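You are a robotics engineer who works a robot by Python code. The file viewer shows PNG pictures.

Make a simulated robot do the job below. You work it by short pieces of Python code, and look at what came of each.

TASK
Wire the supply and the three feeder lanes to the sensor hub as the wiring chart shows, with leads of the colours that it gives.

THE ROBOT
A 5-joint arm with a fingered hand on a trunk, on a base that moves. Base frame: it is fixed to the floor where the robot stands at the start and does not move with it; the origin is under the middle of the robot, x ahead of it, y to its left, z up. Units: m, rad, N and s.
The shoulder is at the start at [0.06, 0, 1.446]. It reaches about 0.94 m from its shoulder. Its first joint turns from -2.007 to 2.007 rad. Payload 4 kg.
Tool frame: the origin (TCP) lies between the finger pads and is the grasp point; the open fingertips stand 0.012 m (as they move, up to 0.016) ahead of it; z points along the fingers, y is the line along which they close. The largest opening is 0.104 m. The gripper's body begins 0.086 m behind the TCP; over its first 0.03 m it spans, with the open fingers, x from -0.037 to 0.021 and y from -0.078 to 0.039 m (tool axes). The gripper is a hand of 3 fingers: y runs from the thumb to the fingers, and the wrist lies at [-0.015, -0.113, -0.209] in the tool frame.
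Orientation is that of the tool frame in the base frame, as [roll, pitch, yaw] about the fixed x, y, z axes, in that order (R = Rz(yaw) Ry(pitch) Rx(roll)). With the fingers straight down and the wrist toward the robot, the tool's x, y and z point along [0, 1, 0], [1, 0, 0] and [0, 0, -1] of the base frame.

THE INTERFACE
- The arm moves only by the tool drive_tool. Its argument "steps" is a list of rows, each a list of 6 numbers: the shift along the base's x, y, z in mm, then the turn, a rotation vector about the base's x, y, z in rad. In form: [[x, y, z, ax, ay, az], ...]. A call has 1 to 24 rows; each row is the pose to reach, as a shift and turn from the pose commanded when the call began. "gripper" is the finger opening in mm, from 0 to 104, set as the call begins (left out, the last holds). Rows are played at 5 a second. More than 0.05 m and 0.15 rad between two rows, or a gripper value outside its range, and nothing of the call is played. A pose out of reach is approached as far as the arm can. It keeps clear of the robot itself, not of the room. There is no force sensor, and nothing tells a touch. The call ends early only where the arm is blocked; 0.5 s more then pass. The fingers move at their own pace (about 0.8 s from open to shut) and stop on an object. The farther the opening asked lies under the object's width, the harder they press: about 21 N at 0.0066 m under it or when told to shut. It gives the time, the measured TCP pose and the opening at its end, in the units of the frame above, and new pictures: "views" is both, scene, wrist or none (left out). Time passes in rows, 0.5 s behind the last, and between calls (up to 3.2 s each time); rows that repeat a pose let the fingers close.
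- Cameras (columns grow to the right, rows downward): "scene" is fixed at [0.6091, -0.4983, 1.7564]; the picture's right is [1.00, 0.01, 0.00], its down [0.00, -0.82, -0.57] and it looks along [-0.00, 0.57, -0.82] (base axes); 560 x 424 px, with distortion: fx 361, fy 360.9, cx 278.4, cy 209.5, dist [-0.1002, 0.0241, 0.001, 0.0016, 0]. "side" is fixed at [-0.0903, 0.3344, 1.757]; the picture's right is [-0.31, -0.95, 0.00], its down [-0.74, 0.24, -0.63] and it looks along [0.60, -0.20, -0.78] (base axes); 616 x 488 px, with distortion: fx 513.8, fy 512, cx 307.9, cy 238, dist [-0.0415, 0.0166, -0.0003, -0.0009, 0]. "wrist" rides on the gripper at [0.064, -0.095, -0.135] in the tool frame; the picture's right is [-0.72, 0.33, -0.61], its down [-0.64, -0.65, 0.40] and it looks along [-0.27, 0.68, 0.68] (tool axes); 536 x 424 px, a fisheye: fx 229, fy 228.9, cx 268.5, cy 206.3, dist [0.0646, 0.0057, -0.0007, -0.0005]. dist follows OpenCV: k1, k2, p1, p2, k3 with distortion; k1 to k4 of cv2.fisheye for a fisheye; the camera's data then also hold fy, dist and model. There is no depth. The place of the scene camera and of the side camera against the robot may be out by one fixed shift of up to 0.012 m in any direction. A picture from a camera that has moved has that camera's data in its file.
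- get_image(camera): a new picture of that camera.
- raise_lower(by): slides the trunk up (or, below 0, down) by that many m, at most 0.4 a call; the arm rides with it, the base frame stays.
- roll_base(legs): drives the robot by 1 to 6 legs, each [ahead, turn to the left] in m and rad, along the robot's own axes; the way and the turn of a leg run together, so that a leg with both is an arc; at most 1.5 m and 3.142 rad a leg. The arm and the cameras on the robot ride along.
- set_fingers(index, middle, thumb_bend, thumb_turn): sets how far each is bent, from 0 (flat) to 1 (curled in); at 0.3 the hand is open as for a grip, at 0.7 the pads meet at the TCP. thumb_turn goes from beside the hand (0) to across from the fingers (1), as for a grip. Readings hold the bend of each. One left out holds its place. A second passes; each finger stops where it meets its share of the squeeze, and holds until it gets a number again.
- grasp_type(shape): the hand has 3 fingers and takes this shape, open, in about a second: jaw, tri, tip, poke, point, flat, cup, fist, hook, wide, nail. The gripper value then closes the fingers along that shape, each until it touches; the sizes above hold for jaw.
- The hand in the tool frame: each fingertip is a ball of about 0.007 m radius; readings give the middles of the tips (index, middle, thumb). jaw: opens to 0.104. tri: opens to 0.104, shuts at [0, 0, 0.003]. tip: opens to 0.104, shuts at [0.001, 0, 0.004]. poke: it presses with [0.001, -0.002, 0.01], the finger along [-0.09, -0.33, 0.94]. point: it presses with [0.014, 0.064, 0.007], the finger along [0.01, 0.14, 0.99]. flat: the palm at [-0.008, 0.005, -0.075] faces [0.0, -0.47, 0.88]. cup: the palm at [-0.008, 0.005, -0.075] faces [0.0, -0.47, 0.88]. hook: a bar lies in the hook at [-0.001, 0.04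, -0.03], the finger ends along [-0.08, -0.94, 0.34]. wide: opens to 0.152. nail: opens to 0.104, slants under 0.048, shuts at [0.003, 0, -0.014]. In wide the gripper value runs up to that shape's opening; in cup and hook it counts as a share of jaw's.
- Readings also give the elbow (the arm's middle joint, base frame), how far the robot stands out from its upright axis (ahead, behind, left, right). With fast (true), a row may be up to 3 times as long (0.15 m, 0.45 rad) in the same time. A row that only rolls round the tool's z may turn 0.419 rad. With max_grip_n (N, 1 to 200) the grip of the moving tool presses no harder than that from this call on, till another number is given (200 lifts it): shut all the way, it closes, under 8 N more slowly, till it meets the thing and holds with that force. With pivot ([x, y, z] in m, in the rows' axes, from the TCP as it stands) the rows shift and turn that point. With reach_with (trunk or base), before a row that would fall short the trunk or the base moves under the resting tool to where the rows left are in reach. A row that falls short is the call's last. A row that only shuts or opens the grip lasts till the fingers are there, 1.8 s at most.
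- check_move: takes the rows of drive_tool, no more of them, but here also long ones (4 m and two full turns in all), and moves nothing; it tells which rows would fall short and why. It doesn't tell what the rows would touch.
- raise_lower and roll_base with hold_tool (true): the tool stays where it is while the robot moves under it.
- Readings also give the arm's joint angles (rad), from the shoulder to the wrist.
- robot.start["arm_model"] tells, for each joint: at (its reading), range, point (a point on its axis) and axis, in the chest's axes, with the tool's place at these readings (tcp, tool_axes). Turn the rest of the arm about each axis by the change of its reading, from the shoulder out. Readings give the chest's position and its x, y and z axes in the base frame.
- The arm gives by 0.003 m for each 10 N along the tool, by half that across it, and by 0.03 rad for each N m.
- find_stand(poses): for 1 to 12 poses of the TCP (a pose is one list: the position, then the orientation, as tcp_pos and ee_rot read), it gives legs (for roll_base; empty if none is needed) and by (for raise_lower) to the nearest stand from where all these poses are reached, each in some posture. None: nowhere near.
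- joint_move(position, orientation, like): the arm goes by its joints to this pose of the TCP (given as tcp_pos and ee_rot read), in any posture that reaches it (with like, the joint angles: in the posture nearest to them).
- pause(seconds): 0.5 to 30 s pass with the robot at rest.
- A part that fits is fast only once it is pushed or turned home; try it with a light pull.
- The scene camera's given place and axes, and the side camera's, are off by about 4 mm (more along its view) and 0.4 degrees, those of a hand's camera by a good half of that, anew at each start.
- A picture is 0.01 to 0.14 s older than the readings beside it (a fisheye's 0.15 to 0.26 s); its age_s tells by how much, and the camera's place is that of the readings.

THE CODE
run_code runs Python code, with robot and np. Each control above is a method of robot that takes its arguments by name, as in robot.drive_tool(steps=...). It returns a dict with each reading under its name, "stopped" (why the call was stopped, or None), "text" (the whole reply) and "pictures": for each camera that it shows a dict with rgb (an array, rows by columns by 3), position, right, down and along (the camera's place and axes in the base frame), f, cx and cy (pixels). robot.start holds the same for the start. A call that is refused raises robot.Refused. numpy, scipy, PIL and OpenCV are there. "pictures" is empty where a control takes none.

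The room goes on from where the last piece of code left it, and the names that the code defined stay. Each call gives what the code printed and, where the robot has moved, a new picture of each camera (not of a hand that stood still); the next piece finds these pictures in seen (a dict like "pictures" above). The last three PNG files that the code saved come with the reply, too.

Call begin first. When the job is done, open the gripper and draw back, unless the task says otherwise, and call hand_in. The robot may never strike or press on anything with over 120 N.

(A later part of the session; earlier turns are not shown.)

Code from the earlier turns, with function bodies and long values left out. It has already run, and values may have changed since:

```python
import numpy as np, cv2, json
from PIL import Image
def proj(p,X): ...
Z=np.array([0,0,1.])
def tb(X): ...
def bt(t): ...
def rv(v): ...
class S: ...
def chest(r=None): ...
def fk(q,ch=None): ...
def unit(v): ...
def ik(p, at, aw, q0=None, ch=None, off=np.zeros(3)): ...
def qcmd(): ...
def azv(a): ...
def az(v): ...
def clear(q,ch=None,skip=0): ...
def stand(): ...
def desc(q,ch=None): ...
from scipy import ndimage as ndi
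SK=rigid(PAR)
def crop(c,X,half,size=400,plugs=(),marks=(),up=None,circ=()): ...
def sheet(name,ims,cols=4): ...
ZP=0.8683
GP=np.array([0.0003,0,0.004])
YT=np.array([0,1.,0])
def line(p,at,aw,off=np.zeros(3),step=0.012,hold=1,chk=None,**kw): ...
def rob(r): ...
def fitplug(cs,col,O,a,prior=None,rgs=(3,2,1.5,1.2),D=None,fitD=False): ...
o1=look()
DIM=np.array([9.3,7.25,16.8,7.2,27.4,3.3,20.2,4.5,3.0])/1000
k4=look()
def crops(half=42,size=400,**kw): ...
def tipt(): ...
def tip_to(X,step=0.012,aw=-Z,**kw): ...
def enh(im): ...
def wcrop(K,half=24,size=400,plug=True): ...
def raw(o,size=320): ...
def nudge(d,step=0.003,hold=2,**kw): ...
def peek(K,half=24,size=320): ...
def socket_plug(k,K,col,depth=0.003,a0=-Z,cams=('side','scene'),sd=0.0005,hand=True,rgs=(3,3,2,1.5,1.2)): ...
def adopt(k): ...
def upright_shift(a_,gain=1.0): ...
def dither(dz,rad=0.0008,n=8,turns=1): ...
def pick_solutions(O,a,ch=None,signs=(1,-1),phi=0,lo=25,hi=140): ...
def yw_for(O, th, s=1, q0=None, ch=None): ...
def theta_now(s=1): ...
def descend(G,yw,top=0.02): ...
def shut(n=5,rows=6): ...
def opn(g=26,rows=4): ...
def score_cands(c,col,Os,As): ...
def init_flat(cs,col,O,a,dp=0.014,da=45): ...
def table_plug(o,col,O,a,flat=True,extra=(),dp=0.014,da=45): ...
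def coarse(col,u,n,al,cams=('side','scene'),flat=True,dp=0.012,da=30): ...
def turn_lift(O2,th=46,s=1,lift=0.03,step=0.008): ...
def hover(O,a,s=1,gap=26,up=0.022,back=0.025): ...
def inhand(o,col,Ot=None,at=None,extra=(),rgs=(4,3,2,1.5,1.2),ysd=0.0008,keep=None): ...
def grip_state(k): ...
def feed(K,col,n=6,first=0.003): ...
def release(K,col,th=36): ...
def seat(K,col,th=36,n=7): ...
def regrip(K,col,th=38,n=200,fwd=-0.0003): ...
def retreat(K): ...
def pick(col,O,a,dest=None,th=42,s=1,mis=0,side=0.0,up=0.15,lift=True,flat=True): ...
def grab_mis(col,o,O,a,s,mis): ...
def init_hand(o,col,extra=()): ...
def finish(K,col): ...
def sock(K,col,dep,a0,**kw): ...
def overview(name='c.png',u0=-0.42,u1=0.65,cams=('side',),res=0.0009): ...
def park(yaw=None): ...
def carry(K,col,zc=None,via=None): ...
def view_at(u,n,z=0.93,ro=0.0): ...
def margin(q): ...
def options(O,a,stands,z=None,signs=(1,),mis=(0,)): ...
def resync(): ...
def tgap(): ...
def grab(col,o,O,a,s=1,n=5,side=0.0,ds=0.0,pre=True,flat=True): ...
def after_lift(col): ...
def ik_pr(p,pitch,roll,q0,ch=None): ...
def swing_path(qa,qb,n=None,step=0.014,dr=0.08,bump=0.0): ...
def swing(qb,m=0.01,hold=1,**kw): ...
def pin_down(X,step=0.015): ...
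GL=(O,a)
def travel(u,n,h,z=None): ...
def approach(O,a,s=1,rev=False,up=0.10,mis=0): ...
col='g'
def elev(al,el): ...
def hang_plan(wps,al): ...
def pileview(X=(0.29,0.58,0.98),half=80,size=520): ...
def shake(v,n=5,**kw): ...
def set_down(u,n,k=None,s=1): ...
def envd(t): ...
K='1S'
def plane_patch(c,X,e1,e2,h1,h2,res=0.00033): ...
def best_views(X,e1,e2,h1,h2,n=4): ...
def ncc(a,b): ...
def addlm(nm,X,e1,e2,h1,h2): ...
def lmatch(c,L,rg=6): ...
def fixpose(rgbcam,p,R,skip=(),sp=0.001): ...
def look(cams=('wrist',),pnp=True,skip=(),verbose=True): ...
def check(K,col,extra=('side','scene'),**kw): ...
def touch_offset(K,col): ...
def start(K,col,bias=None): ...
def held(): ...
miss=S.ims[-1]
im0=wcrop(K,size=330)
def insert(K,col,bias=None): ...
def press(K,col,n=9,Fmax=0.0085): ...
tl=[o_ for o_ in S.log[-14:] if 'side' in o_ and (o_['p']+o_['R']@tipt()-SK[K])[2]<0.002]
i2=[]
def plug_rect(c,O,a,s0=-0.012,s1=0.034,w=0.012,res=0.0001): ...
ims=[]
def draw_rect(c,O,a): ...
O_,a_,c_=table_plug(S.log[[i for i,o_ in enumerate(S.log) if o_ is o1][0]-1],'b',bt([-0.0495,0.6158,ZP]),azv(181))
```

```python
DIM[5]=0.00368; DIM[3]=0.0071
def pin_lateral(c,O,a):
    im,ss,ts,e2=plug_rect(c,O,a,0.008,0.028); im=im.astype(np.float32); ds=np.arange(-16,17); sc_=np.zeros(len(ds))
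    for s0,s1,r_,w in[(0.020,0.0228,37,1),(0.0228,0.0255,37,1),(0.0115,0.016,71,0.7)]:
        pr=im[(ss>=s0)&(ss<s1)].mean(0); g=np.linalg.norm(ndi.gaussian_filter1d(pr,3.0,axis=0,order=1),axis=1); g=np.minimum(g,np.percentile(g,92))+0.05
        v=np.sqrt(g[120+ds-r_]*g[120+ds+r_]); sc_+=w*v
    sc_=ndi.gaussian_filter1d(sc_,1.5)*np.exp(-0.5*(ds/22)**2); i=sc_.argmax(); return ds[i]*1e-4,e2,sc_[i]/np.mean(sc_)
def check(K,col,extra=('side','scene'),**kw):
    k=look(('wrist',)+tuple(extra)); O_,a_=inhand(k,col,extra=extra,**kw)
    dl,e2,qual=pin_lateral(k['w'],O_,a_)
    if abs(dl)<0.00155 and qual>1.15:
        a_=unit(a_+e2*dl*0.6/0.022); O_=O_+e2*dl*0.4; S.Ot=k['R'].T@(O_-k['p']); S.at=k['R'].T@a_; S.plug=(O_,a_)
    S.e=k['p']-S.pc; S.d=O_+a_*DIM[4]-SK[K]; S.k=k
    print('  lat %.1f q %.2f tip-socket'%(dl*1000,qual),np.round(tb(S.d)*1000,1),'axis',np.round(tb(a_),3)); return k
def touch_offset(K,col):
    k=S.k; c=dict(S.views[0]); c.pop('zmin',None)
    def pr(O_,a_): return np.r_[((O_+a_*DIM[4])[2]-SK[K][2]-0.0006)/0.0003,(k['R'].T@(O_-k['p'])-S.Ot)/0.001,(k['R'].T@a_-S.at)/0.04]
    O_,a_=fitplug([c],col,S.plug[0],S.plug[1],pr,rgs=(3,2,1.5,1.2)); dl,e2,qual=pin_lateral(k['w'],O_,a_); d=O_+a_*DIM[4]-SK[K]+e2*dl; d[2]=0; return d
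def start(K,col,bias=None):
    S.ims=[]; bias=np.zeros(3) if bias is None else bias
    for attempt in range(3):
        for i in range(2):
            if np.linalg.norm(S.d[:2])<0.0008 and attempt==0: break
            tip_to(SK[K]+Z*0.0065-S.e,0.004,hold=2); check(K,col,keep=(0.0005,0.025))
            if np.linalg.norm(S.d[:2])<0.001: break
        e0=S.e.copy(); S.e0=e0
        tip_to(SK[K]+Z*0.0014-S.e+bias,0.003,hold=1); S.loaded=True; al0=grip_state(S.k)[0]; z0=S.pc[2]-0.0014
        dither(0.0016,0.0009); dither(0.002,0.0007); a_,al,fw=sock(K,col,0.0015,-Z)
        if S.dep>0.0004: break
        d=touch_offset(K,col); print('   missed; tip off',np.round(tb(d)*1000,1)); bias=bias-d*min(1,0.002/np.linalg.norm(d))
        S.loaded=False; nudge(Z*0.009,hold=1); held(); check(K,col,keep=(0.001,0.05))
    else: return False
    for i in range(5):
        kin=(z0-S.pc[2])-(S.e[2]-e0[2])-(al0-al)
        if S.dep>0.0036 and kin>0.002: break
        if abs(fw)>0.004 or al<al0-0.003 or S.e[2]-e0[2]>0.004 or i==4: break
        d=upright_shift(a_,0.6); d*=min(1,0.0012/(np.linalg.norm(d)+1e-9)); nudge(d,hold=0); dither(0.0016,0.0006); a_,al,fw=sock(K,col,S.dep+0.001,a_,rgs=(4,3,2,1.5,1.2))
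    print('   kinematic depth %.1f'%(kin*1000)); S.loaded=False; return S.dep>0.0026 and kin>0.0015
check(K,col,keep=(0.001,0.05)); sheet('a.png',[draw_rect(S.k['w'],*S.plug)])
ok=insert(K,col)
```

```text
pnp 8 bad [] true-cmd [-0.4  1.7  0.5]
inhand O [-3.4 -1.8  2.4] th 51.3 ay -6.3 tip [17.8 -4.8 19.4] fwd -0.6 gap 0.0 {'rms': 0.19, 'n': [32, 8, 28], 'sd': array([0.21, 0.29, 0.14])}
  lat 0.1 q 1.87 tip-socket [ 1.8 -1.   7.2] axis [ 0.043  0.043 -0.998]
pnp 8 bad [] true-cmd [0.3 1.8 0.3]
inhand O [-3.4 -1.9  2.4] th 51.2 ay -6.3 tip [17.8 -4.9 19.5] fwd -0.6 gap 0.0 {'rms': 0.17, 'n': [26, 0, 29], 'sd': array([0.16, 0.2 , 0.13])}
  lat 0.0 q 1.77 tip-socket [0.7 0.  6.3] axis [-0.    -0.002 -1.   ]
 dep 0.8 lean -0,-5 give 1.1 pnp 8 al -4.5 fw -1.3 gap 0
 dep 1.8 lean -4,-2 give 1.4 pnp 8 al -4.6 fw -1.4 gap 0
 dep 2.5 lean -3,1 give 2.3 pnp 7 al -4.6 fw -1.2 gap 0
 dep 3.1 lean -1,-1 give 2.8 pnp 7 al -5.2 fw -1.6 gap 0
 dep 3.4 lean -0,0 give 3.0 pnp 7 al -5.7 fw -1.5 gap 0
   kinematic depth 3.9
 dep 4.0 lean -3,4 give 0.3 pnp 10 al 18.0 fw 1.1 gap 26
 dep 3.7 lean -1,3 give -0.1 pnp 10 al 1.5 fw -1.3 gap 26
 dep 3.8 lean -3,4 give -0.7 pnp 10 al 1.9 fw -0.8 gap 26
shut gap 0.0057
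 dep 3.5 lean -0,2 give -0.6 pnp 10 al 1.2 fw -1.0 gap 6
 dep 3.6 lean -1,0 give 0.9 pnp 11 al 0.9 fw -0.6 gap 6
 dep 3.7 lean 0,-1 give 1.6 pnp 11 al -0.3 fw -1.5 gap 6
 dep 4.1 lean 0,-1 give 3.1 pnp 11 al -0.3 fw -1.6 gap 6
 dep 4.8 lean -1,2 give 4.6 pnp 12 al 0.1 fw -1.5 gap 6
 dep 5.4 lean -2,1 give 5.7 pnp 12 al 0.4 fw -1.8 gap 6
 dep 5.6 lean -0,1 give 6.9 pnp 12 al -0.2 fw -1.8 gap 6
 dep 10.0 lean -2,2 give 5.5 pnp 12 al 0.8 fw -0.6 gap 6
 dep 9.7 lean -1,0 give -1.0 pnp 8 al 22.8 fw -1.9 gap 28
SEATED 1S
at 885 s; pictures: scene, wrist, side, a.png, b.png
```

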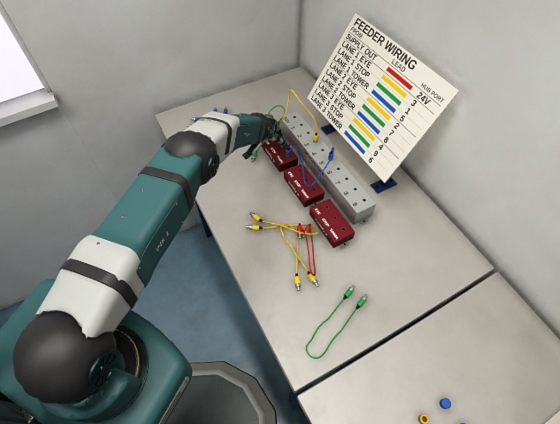

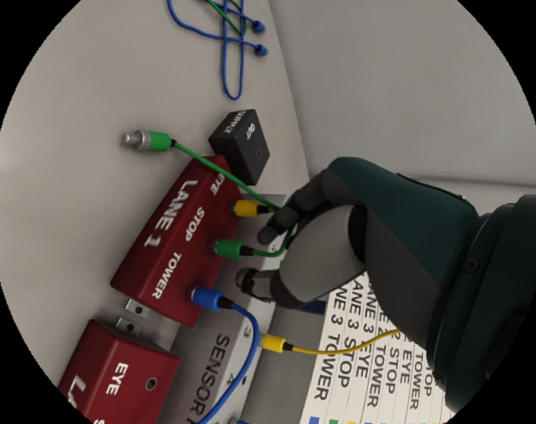

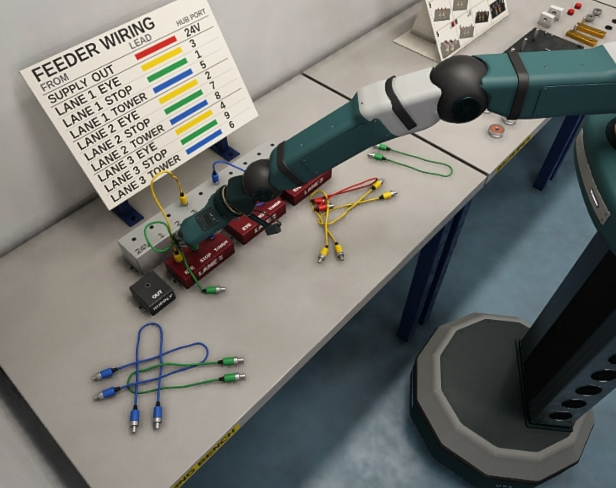

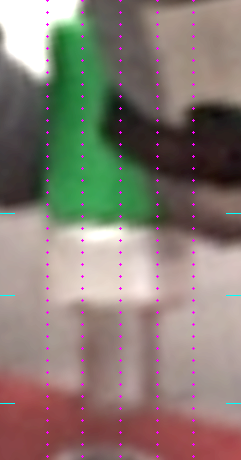

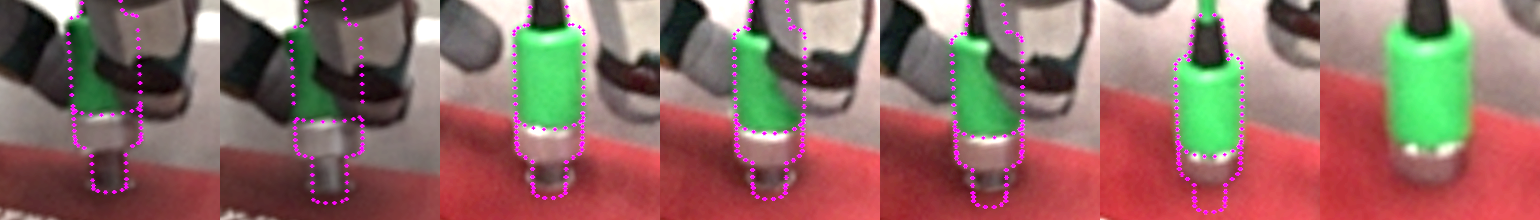

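```python
retreat(K); S.K=None
def park(yaw=None):
    q=qcmd(); qp=np.array([q[0] if yaw is None else yaw,0.62,2.2,-0.7,float(np.clip(q[4],-1,1))]); swing(qp,step=0.03,dr=0.11,m=0.03)
park(0.1); overview(cams=('side','scene'))
```

```text
at 891 s; pictures: scene, wrist, side, c.png
```

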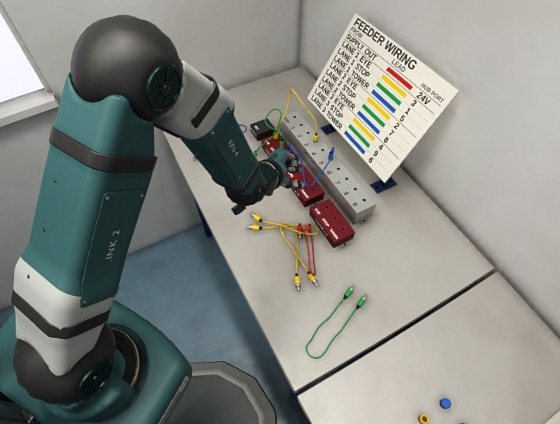

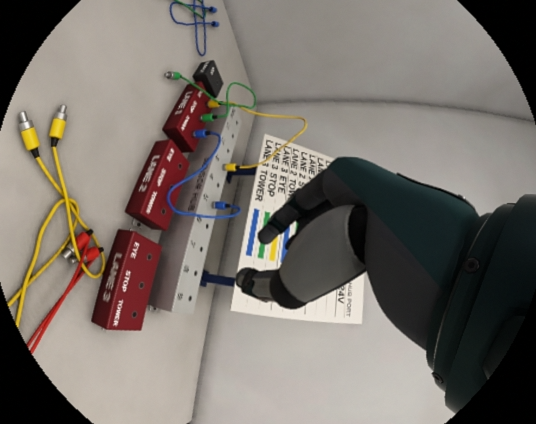

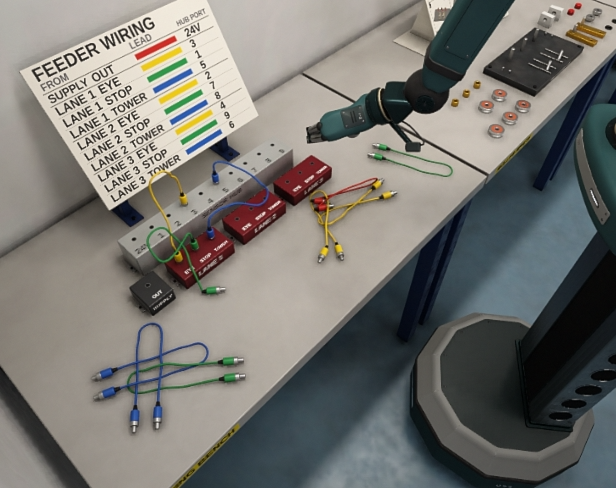

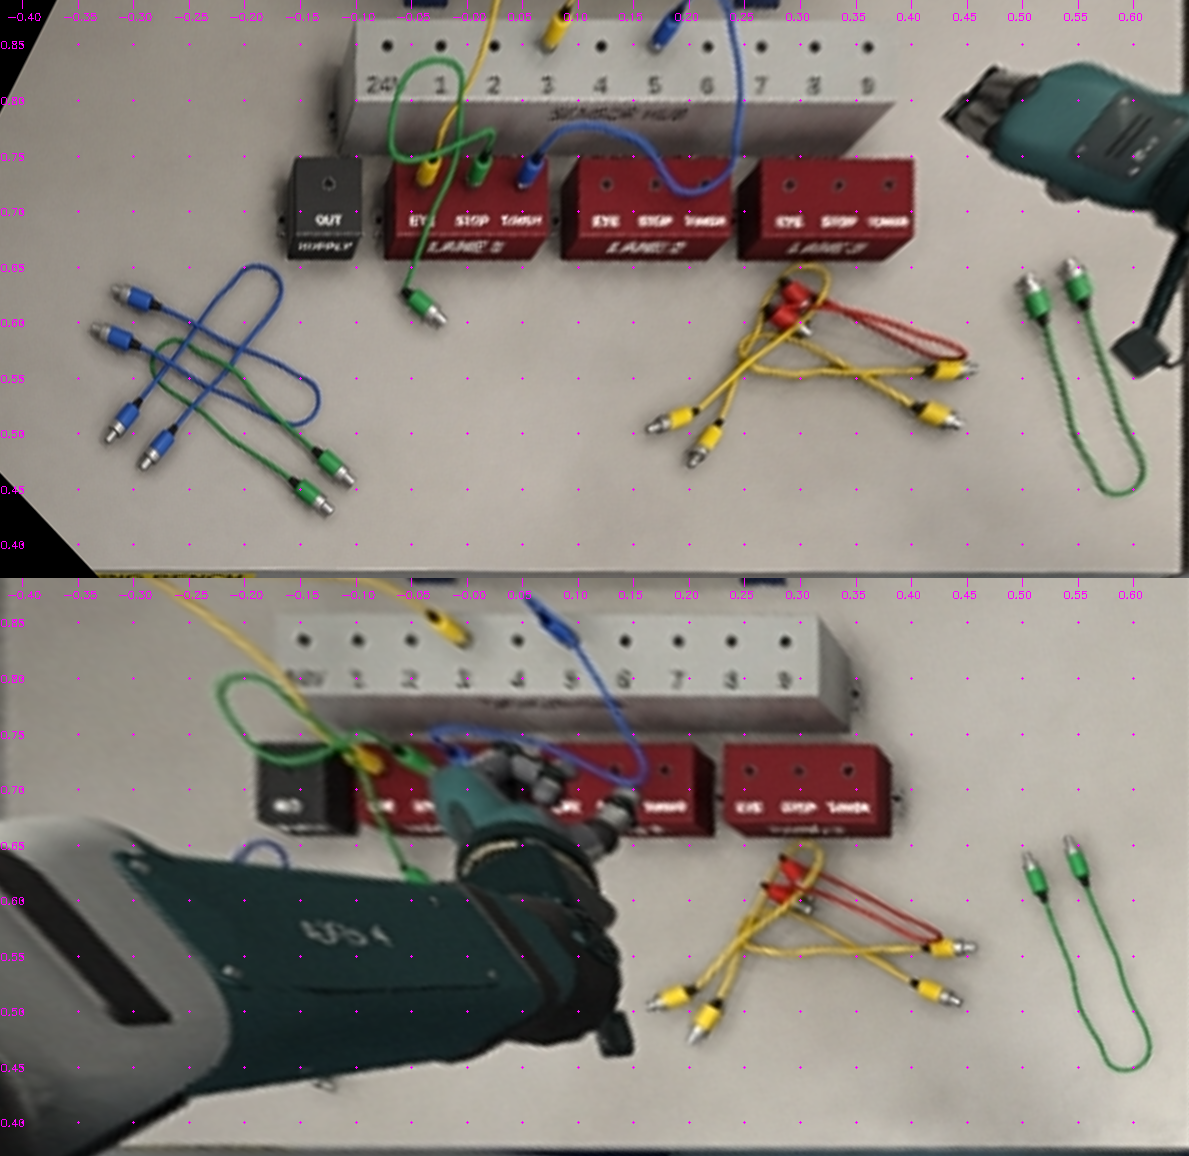

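```python
import inspect
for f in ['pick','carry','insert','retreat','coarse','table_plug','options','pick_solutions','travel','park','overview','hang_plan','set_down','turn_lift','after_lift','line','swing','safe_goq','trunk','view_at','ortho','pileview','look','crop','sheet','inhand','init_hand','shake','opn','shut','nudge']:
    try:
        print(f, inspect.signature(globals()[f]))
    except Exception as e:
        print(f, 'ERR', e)
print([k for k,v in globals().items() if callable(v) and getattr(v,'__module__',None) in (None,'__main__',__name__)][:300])
print(vars(S).keys())
overview()
```

```text
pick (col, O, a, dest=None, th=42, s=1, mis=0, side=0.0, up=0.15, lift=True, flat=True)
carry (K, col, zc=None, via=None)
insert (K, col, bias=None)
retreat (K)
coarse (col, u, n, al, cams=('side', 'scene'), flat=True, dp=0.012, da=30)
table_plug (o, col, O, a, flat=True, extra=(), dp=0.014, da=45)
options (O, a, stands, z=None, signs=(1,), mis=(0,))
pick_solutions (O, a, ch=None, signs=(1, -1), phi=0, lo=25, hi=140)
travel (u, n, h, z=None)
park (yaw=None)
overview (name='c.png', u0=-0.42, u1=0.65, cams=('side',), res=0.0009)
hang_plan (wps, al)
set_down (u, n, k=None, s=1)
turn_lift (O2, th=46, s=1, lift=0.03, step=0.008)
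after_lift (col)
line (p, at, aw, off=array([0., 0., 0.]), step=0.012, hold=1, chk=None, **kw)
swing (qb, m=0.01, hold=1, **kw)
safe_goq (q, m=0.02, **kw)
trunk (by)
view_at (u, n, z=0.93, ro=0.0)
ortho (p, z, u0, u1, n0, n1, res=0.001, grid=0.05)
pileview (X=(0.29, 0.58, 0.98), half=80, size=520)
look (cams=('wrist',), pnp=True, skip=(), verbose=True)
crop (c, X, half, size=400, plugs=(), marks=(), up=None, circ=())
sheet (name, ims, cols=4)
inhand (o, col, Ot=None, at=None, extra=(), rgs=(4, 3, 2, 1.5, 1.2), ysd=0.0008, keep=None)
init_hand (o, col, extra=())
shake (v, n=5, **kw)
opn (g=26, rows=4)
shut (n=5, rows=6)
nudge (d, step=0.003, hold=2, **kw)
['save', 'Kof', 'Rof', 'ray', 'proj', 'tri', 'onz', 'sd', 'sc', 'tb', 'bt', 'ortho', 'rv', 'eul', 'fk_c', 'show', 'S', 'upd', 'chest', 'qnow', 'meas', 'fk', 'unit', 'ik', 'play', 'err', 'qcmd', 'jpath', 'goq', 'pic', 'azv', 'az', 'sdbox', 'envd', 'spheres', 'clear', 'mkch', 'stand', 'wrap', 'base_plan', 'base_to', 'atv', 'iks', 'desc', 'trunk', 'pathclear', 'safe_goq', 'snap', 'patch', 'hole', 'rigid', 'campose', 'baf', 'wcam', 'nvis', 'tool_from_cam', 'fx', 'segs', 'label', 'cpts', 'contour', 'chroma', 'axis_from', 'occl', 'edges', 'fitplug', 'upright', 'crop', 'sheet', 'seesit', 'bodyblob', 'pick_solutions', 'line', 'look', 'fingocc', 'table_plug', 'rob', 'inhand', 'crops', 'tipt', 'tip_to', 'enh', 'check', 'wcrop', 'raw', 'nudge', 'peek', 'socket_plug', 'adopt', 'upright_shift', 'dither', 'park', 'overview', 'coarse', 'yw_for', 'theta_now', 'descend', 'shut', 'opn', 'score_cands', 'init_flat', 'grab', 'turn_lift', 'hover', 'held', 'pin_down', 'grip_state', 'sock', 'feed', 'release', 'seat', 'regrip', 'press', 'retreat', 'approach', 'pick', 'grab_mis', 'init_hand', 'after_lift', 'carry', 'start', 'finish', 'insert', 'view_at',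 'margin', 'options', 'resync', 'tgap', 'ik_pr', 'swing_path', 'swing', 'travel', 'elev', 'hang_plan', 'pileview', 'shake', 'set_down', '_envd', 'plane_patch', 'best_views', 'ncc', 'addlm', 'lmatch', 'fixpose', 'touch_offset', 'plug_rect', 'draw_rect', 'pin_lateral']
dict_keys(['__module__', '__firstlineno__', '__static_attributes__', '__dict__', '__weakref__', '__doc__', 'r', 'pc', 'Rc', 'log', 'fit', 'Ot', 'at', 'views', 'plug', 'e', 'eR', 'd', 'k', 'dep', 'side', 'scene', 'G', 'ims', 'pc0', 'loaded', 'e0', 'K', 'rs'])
at 891 s; pictures: c.png
```

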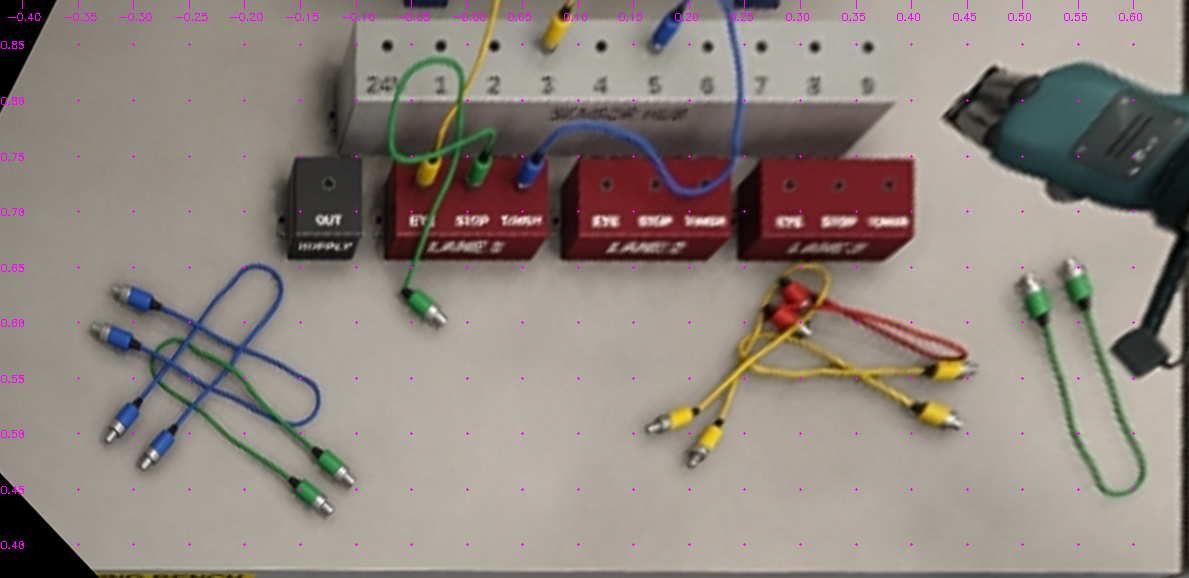

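```python
O,a=coarse('g',-0.040,0.616,320)
print(tb(O),az(a))
options(O,a,[(0.566,0.059),(0.45,0.07),(0.35,0.07),(0.25,0.07),(0.15,0.07),(0.05,0.08),(-0.05,0.08)],z=1.315,signs=(1,-1),mis=(0,15,-15))
```

```text
coarse [-0.0416  0.6182  0.868 ] az 326 a_z 0.00 score 12.0 {'rms': 0.28, 'n': [67, 52], 'sd': array([0.19, 0.19, 0.23])}
[-0.0416  0.6182  0.868 ] -34.42666617417484
(0.25, 0.07) mis 15 s -1 th 135 margin 0.72 q=[ 0.07  1.32  1.85 -1.    1.03] psi=114 zaz=161 yaz=71 clr=(0.0054, 'lanes', 4)
(0.15, 0.07) mis 15 s -1 th 121 margin 0.60 q=[ 0.07  1.22  1.96 -0.86  0.79] psi=105 zaz=161 yaz=71 clr=(0.004, 'lanes', 4)
(0.05, 0.08) mis 0 s -1 th 128 margin 0.50 q=[ 0.08  1.27  2.06 -1.08  0.92] psi=95 zaz=146 yaz=56 clr=(0.0116, 'table', 5)
(0.05, 0.08) mis 15 s -1 th 111 margin 0.53 q=[ 0.07  1.15  2.04 -0.78  0.56] psi=96 zaz=161 yaz=71 clr=(0.004, 'lanes', 4)
(-0.05, 0.08) mis 0 s -1 th 115 margin 0.49 q=[ 0.07  1.18  2.07 -0.87  0.66] psi=85 zaz=146 yaz=56 clr=(0.0118, 'lanes', 4)
(-0.05, 0.08) mis 15 s 1 th 72 margin 0.36 q=[-0.07  1.52  0.86  1.47 -2.65] psi=93 zaz=-19 yaz=-109 clr=(-0.0001, 'lanes', 3)
(-0.05, 0.08) mis 15 s -1 th 102 margin 0.53 q=[ 0.06  1.12  2.04 -0.69  0.34] psi=86 zaz=161 yaz=71 clr=(0.004, 'lanes', 4)
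(-0.05, 0.08) mis -15 s -1 th 136 margin 0.50 q=[ 0.08  1.34  2.07 -1.25  1.05] psi=84 zaz=131 yaz=41 clr=(0.0071, 'table', 5)
at 891 s; pictures: none, as the robot has not moved
```

```python
print(stand(), chest()[0])
```

```text
(np.float64(0.5666369321085727), np.float64(0.05851151314557515), np.float64(125.46989468900065)) [ 0.3226 -0.4695  1.3147]
at 891 s; pictures: none, as the robot has not moved
```

```python
travel(-0.04,0.085,90)
overview(cams=('side','scene'))
O,a=coarse('g',-0.042,0.618,326)
for m in (0,8,15):
    for s,th,q,yw in pick_solutions(O,rv(Z*np.radians(m))@a,lo=36,hi=142): print(m,s,round(th),desc(q))
```

```text
base (0.058, 'bench2', 1) [[0.0, -2.234], [-0.607, 0.0], [0.0, 1.615]]
stand [-0.038  0.058 91.575] None (array([ 4.9, -1.8, -2.1]), array([-0.002, -0.006, -0.005]))
resync [ 3.7 -1.9 -1.6] [-0.8 -5.5 -5.7]
coarse [-0.0416  0.6177  0.868 ] az 322 a_z -0.00 score 15.3 {'rms': 0.27, 'n': [66, 79], 'sd': array([0.15, 0.18, 0.21])}
0 -1 120 q=[ 0.1   1.21  2.02 -0.89  0.76] psi=86 zaz=142 yaz=52 clr=(0.0153, 'lanes', 2)
8 -1 111 q=[ 0.09  1.16  2.   -0.75  0.58] psi=86 zaz=150 yaz=60 clr=(0.0089, 'lanes', 4)
15 1 68 q=[-0.04  1.71  0.47  1.7  -2.54] psi=94 zaz=-23 yaz=-113 clr=(0.0, 'lanes', 3)
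15 -1 105 q=[ 0.08  1.14  1.98 -0.67  0.43] psi=87 zaz=157 yaz=67 clr=(0.0053, 'lanes', 4)
at 907 s; pictures: scene, wrist, side, c.png
```

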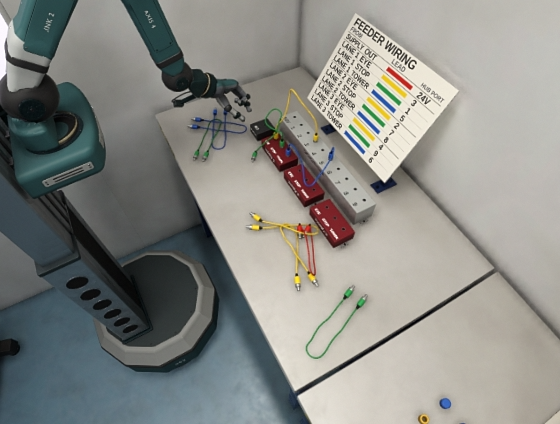

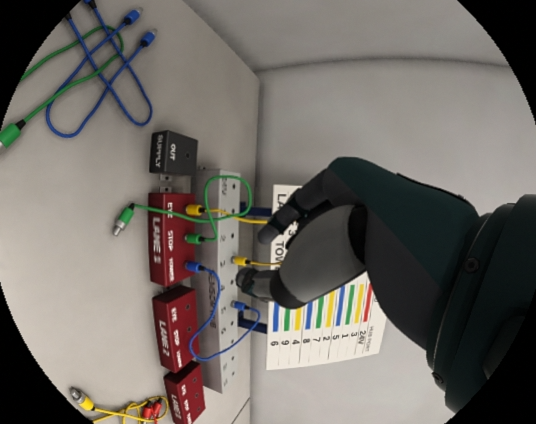

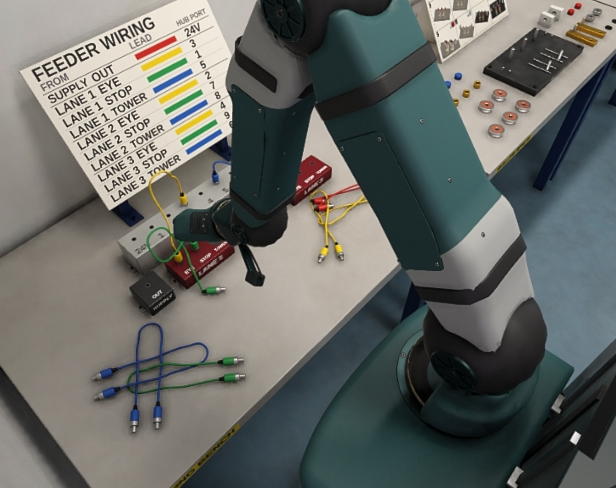

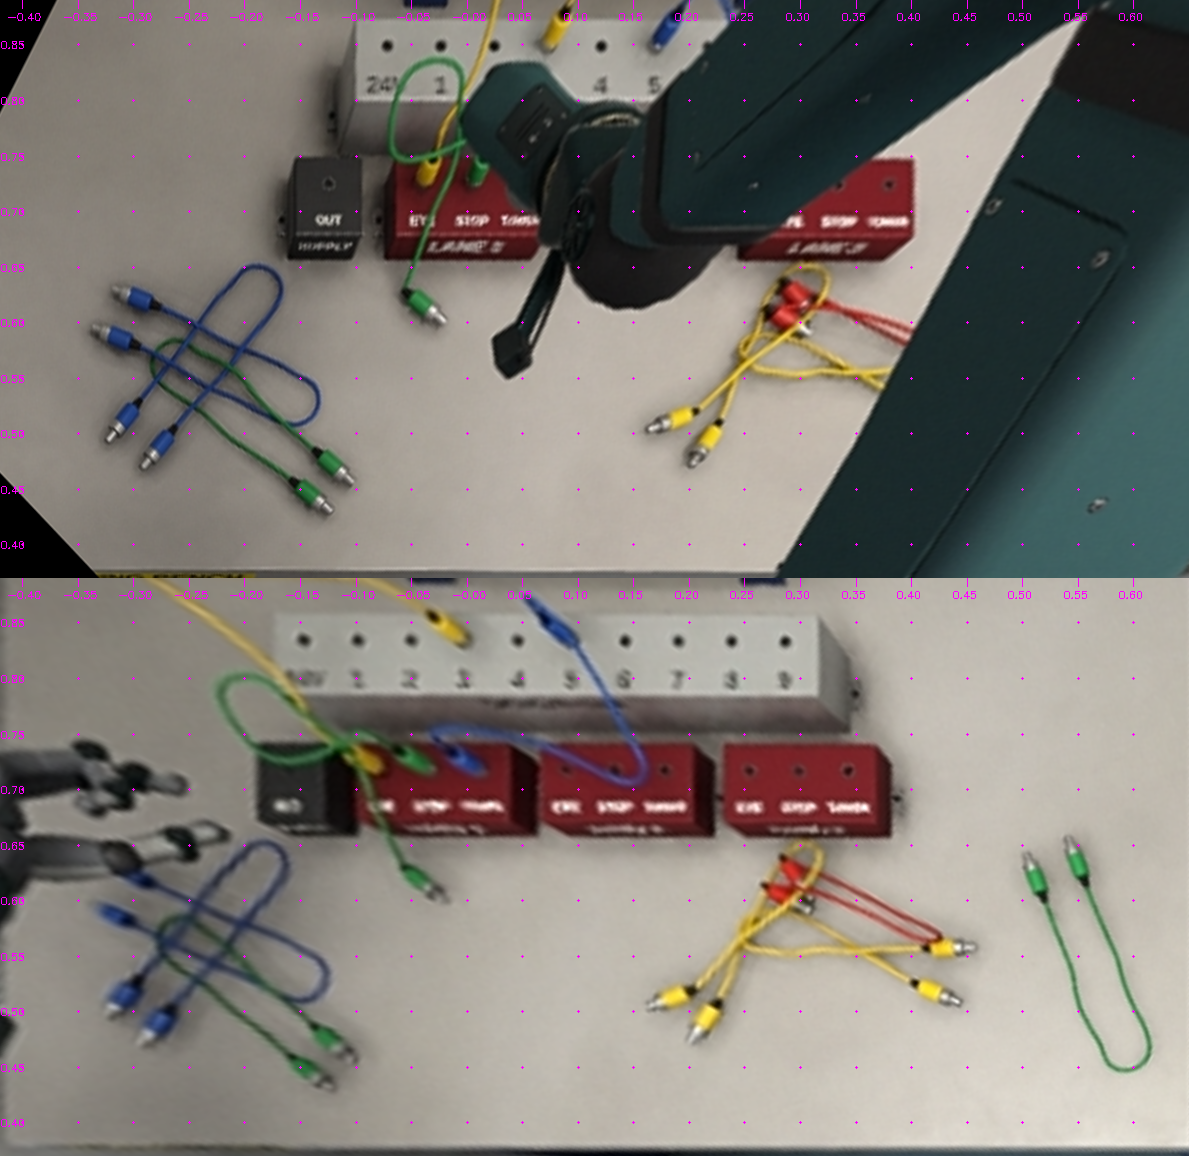

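```python
q0=pick_solutions(O,a,signs=(-1,),lo=36,hi=142)[0][2]
for dest in [(-0.02,0.56),(0.0,0.54),(0.0,0.52),(0.02,0.50)]:
    for th in (60,80,100):
        try: yw,a2,q=yw_for(bt([*dest,ZP]),th,-1,q0)
        except AssertionError as e: print(dest,th,'no'); continue
        sols=pick_solutions(bt([*dest,ZP]),a2,signs=(1,),lo=36,hi=142)
        for s,t,q2,_ in sols:
            try: q3=yw_for(bt([*dest,ZP]),42,1,q2)[2]; d3=desc(q3)
            except AssertionError: d3='no'
            print(dest,th,'al %.0f'%az(a2),'rev th %.0f'%t,'margin %.2f'%margin(q2),desc(q2),'|',d3)
```

```text
(-0.02, 0.56) 60 al 33 rev th 126 margin 0.42 q=[0.11 1.53 0.9  1.58 2.26] psi=85 zaz=-147 yaz=-57 clr=(-0.0049, 'plugs', 14) | no
(-0.02, 0.56) 80 al 10 rev th 99 margin 0.12 q=[0.06 1.32 1.26 1.22 2.88] psi=88 zaz=-170 yaz=-80 clr=(0.0191, 'table', 2) | no
(-0.02, 0.56) 100 al -19 rev th 74 margin 0.31 q=[ 0.    1.39  1.14  1.3  -2.7 ] psi=91 zaz=-19 yaz=-109 clr=(0.0184, 'table', 2) | no
(0.0, 0.54) 60 al 30 rev th 126 margin 0.49 q=[0.17 1.48 1.02 1.51 2.25] psi=82 zaz=-150 yaz=-60 clr=(0.0075, 'plugs', 14) | no
(0.0, 0.54) 80 al 7 rev th 99 margin 0.12 q=[0.11 1.29 1.35 1.16 2.88] psi=85 zaz=-173 yaz=-83 clr=(0.0191, 'table', 2) | no
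(0.0, 0.54) 100 al -22 rev th 74 margin 0.31 q=[ 0.05  1.35  1.24  1.24 -2.69] psi=89 zaz=-22 yaz=-112 clr=(0.0183, 'table', 2) | q=[ 0.02  1.89  0.3   1.96 -2.07] psi=90 zaz=-44 yaz=-134 clr=(-0.0047, 'plugs', 12)
(0.0, 0.52) 60 al 30 rev th 127 margin 0.56 q=[0.17 1.43 1.14 1.45 2.25] psi=82 zaz=-150 yaz=-60 clr=(0.0151, 'table', 2) | no
(0.0, 0.52) 80 al 7 rev th 99 margin 0.12 q=[0.11 1.25 1.45 1.1  2.89] psi=85 zaz=-173 yaz=-83 clr=(0.0191, 'table', 2) | no
(0.0, 0.52) 100 al -22 rev th 73 margin 0.32 q=[ 0.05  1.32  1.34  1.18 -2.68] psi=89 zaz=-22 yaz=-112 clr=(0.0183, 'table', 2) | q=[ 0.02  1.71  0.67  1.76 -2.07] psi=90 zaz=-44 yaz=-134 clr=(0.0063, 'table', 5)
(0.02, 0.5) 60 al 27 rev th 127 margin 0.61 q=[0.23 1.4  1.23 1.4  2.24] psi=78 zaz=-153 yaz=-63 clr=(0.015, 'table', 2) | no
(0.02, 0.5) 80 al 4 rev th 99 margin 0.11 q=[0.17 1.23 1.52 1.05 2.89] psi=82 zaz=-176 yaz=-86 clr=(0.0191, 'table', 2) | no
(0.02, 0.5) 100 al -26 rev th 73 margin 0.33 q=[ 0.1   1.29  1.42  1.14 -2.67] psi=86 zaz=-26 yaz=-116 clr=(0.0182, 'table', 2) | q=[ 0.08  1.64  0.84  1.67 -2.07] psi=87 zaz=-47 yaz=-137 clr=(0.0063, 'table', 5)
at 907 s; pictures: none, as the robot has not moved
```

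```python
ok=pick('g',O,a,s=-1,lift=False,up=0.12)
print(ok, tgap())
```

```text
sol 120 q=[ 0.1   1.21  2.02 -0.89  0.76] psi=86 zaz=142 yaz=52 clr=(0.0153, 'lanes', 2)
pnp 13 bad [] true-cmd [-0.2 -0.  -0.1]
plug [-0.0422  0.6176  0.8683] az 321.3 a_z -0.001 score 12.6 {'rms': 0.24, 'n': [68], 'sd': array([0.1, 0.1, 0.1])}
plug [-0.0423  0.6179  0.8683] az 321.9 a_z -0.000 score 10.5 {'rms': 0.29, 'n': [41], 'sd': array([0.12, 0.12, 0.1 ])}
   off along -1.0 side -0.3 yaw 1
shut gap 0.0181
shut gap 0.0122
True 0.0096
at 924 s; pictures: scene, wrist, side, a.png
```

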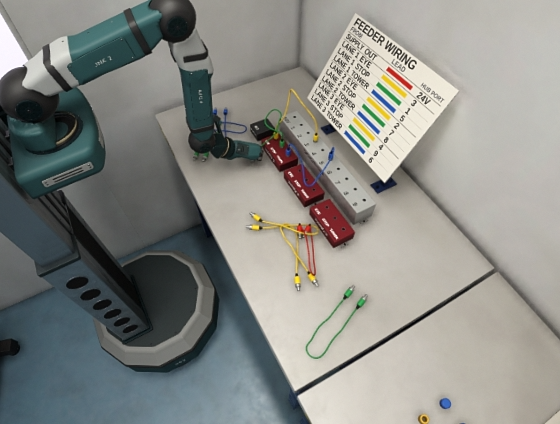

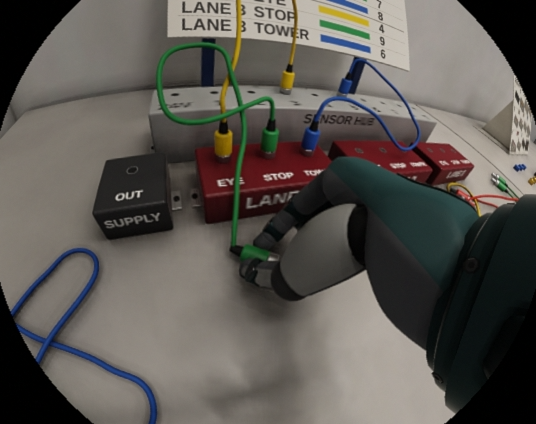

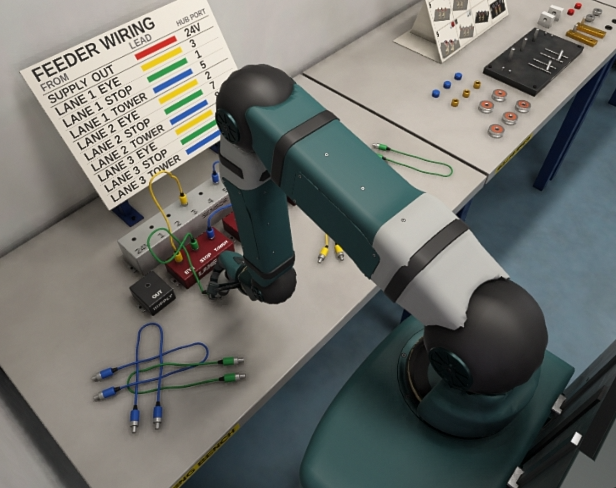

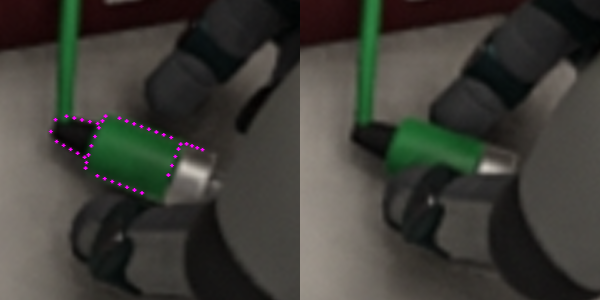

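```python
def drag(dest,th,s,step=0.008):
    G=S.G.copy(); G[:2]=bt([dest[0],dest[1],0])[:2]; yw=S.Rc[:,1].copy(); P0=S.pc+S.Rc@GP; P0[2]=G[2]
    yw2,a2,q2=yw_for(G,th,s)
    line(P0,YT,unit([yw[0],yw[1],0]),GP,step,hold=0); line(G,YT,yw2,GP,step,hold=1); S.G=G; held()
    return G,a2,yw2
def letgo(up=0.04):
    opn(26); yw=S.Rc[:,1].copy(); line(S.pc+S.Rc@GP+Z*up,YT,unit([yw[0],yw[1],0]),GP,0.01,hold=1)
G,a2,yw=drag((0.01,0.515),95,-1)
letgo()
o=look(); O,a,c=table_plug(o,'g',np.r_[G[:2],ZP],a2)
sheet('a.png',[crop(c,O,70,500,[(O,a)])])
for s,th,q,yw in pick_solutions(O,a,lo=36,hi=142): print(s,round(th),margin(q),desc(q))
```

```text
pnp 11 bad [] true-cmd [ 1.1 -1.2 -0.4]
plug [0.0039 0.5267 0.8683] az 298.9 a_z -0.000 score 12.3 {'rms': 0.27, 'n': [66], 'sd': array([0.11, 0.1 , 0.1 ])}
at 932 s; pictures: scene, wrist, side, a.png
```

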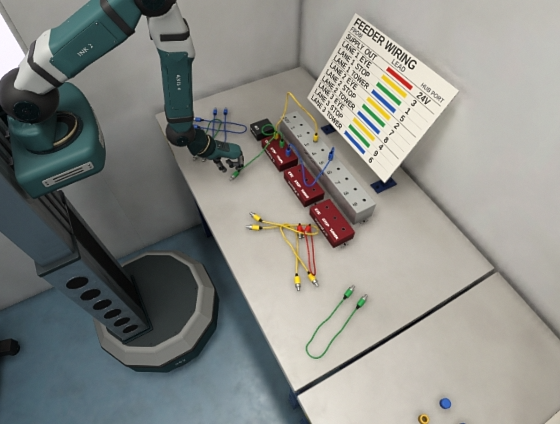

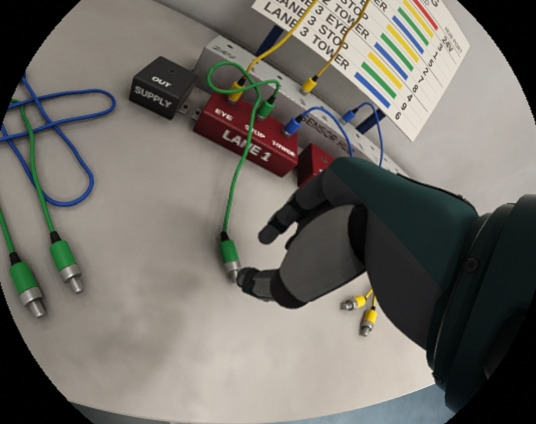

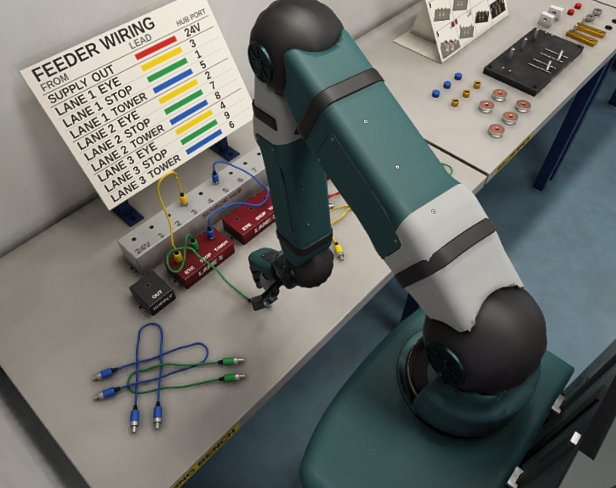

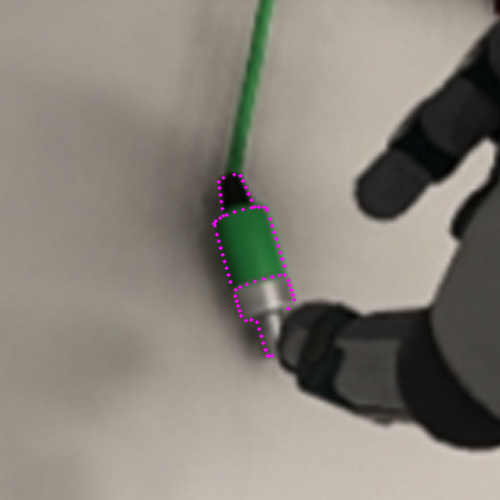

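```python
for m in (10,15):
    for s,th,q,yw in pick_solutions(O,rv(Z*np.radians(m))@a,lo=30,hi=150): print(m,s,round(th),margin(q),desc(q))
ok=pick('g',O,a,s=-1,mis=13,lift=False,up=0.06)
print(ok,tgap())
```

```text
10 -1 129 0.3268013429121308 q=[ 0.23  1.32  2.24 -1.31  0.93] psi=79 zaz=129 yaz=39 clr=(0.0118, 'table', 5)
15 1 39 0.08598504931900153 q=[ 0.03  1.84  0.42  1.92 -2.03] psi=90 zaz=-46 yaz=-136 clr=(-0.0041, 'plugs', 12)
15 -1 122 0.3180941297102602 q=[ 0.22  1.25  2.25 -1.18  0.8 ] psi=79 zaz=134 yaz=44 clr=(0.0155, 'table', 5)
  sol 124 q=[ 0.23  1.27  2.25 -1.23  0.85] psi=79 zaz=132 yaz=42 clr=(0.0141, 'table', 5)
pnp 14 bad [] true-cmd [ 0.8 -0.6  0.4]
plug [0.0037 0.5264 0.8683] az 298.2 a_z -0.001 score 12.6 {'rms': 0.24, 'n': [66], 'sd': array([0.11, 0.09, 0.1 ])}
shut gap 0.0122
True 0.0105
at 941 s; pictures: scene, wrist, side, a.png
```

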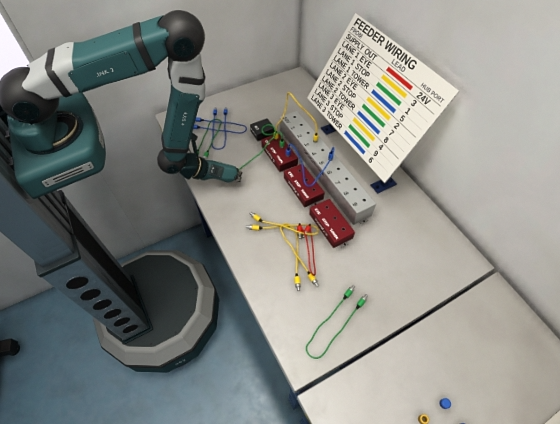

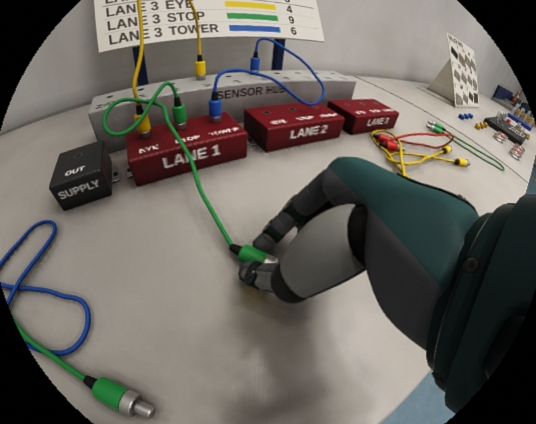

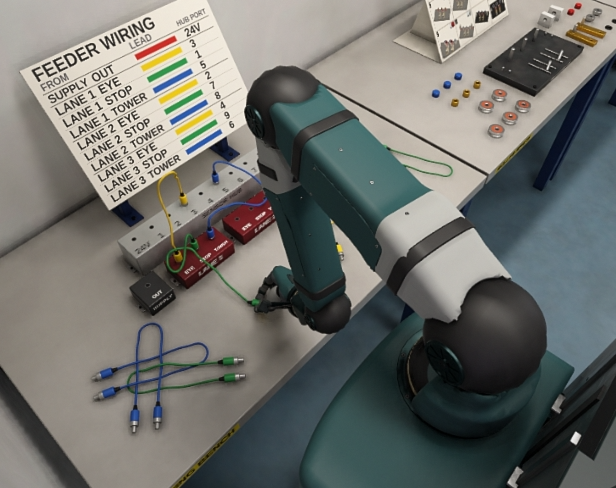

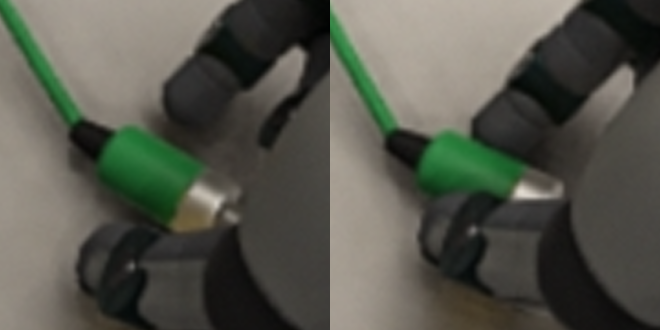

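```python
G,a2,yw=drag((-0.015,0.565),76,-1)
print(az(a2),desc(qcmd()))
Gd=bt([-0.04,0.58,G[2]])
cands=[]
for al in range(170,230,4):
    for s,th,q,yw_ in pick_solutions(Gd,azv(al),signs=(-1,),lo=50,hi=130): print(al,round(th),'%.2f'%margin(q),desc(q))
```

```text
14.747521229406102 q=[ 0.08  1.1   2.12 -0.76 -0.39] psi=87 zaz=15 yaz=105 clr=(0.0191, 'table', 2)
170 100 0.15 q=[-0.03  1.4   1.09  1.31 -2.85] psi=93 zaz=-10 yaz=-100 clr=(0.0193, 'table', 2)
174 97 0.05 q=[-0.02  1.38  1.13  1.29 -2.95] psi=93 zaz=-6 yaz=-96 clr=(0.0195, 'table', 2)
190 83 0.06 q=[0.01 1.36 1.16 1.27 2.95] psi=91 zaz=-170 yaz=-80 clr=(0.0196, 'table', 2)
194 80 0.16 q=[0.02 1.37 1.14 1.29 2.85] psi=91 zaz=-166 yaz=-76 clr=(0.0194, 'table', 2)
198 76 0.26 q=[0.03 1.39 1.12 1.32 2.75] psi=90 zaz=-162 yaz=-72 clr=(0.0191, 'table', 2)
202 72 0.36 q=[0.04 1.41 1.08 1.37 2.64] psi=90 zaz=-158 yaz=-68 clr=(0.0187, 'table', 2)
206 67 0.46 q=[0.04 1.44 1.02 1.42 2.54] psi=89 zaz=-154 yaz=-64 clr=(0.0181, 'table', 2)
210 62 0.50 q=[0.05 1.49 0.93 1.5  2.43] psi=88 zaz=-150 yaz=-60 clr=(0.0173, 'table', 2)
214 57 0.39 q=[0.06 1.56 0.8  1.62 2.31] psi=88 zaz=-146 yaz=-56 clr=(0.007, 'hub', 14)
at 948 s; pictures: scene, wrist, side
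```

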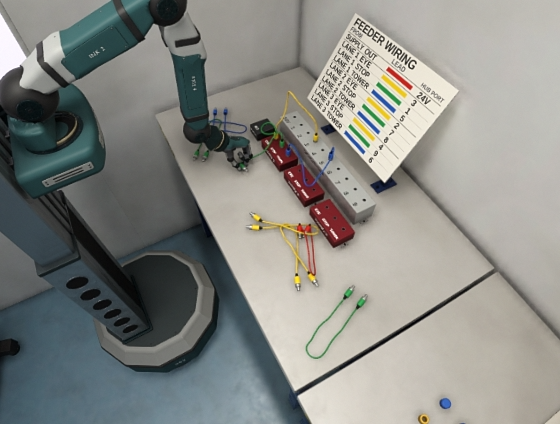

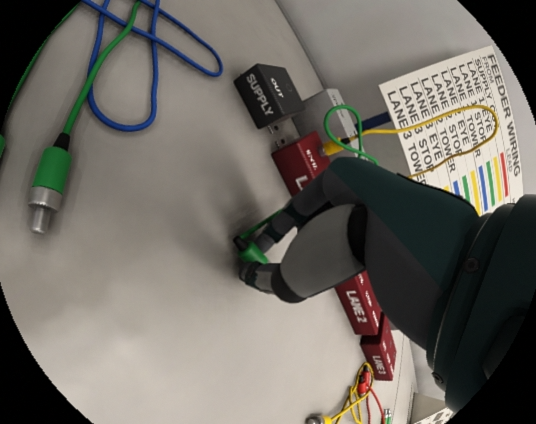

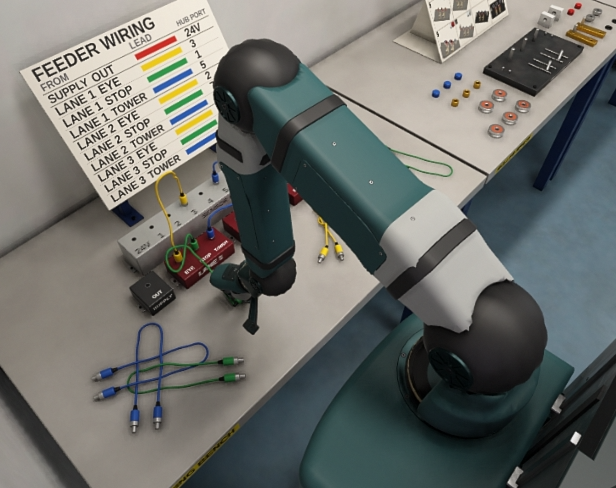

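```python
yw=unit(np.r_[S.Rc[:2,1],0])
line(G+Z*0.008,YT,yw,GP,0.005,hold=0); line(G+Z*0.025,YT,yw,GP,0.008,hold=1); held()
ywd=unit(np.cross(azv(198),Z))*-1
qd=[q for s,th,q,_ in pick_solutions(Gd,azv(198),signs=(-1,),lo=50,hi=130)][0]
qm,e=ik(bt([-0.02,0.56,G[2]+0.025]),YT,ywd,qd,None,GP); print(e,desc(qm))
qs=swing_path(qcmd(),qm,dr=0.11); print(min(clear(q,None,2) for q in qs))
print([np.round(tb(fk(q)[0]+fk(q)[1]@np.array([0.064,-0.095,-0.135])),3).tolist() for q in qs[::4]])
swing(qm,dr=0.11); held()
line(Gd+Z*0.012,YT,ywd,GP,0.008,hold=0); line(Gd,YT,ywd,GP,0.004,hold=1); held(); S.G=Gd
letgo()
o=look(); O,a,c=table_plug(o,'g',np.r_[Gd[:2],ZP],azv(198))
sheet('a.png',[crop(c,O,70,500,[(O,a)])])
for s,th,q,yw in pick_solutions(O,a,lo=36,hi=142): print(s,round(th),margin(q),desc(q))
```

```text
4.367572682827919e-13 q=[0.08 1.29 1.26 1.29 2.68] psi=87 zaz=-162 yaz=-72 clr=(0.0439, 'table', 2)
(0.0222, 'table', 2)
[[-0.085, 0.46, 1.022], [-0.085, 0.507, 1.051], [-0.071, 0.558, 1.066], [-0.048, 0.603, 1.067], [-0.02, 0.638, 1.057], [0.007, 0.662, 1.042], [0.029, 0.674, 1.025], [0.043, 0.68, 1.013]]
pnp 1 bad [] true-cmd [-0.2 -3.2 -0.6]
plug [-0.0399  0.5765  0.8683] az 220.2 a_z 0.000 score 12.7 {'rms': 0.16, 'n': [71], 'sd': array([0.17, 0.08, 0.1 ])}
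1 126 0.4315403149301962 q=[-0.02  1.19  2.13 -1.05 -0.87] psi=92 zaz=40 yaz=130 clr=(0.0154, 'table', 2)
-1 45 0.03278881807330869 q=[0.08 1.84 0.29 1.97 2.11] psi=87 zaz=-140 yaz=-50 clr=(-0.0188, 'hub', 14)
at 964 s; pictures: scene, wrist, side, a.png
```

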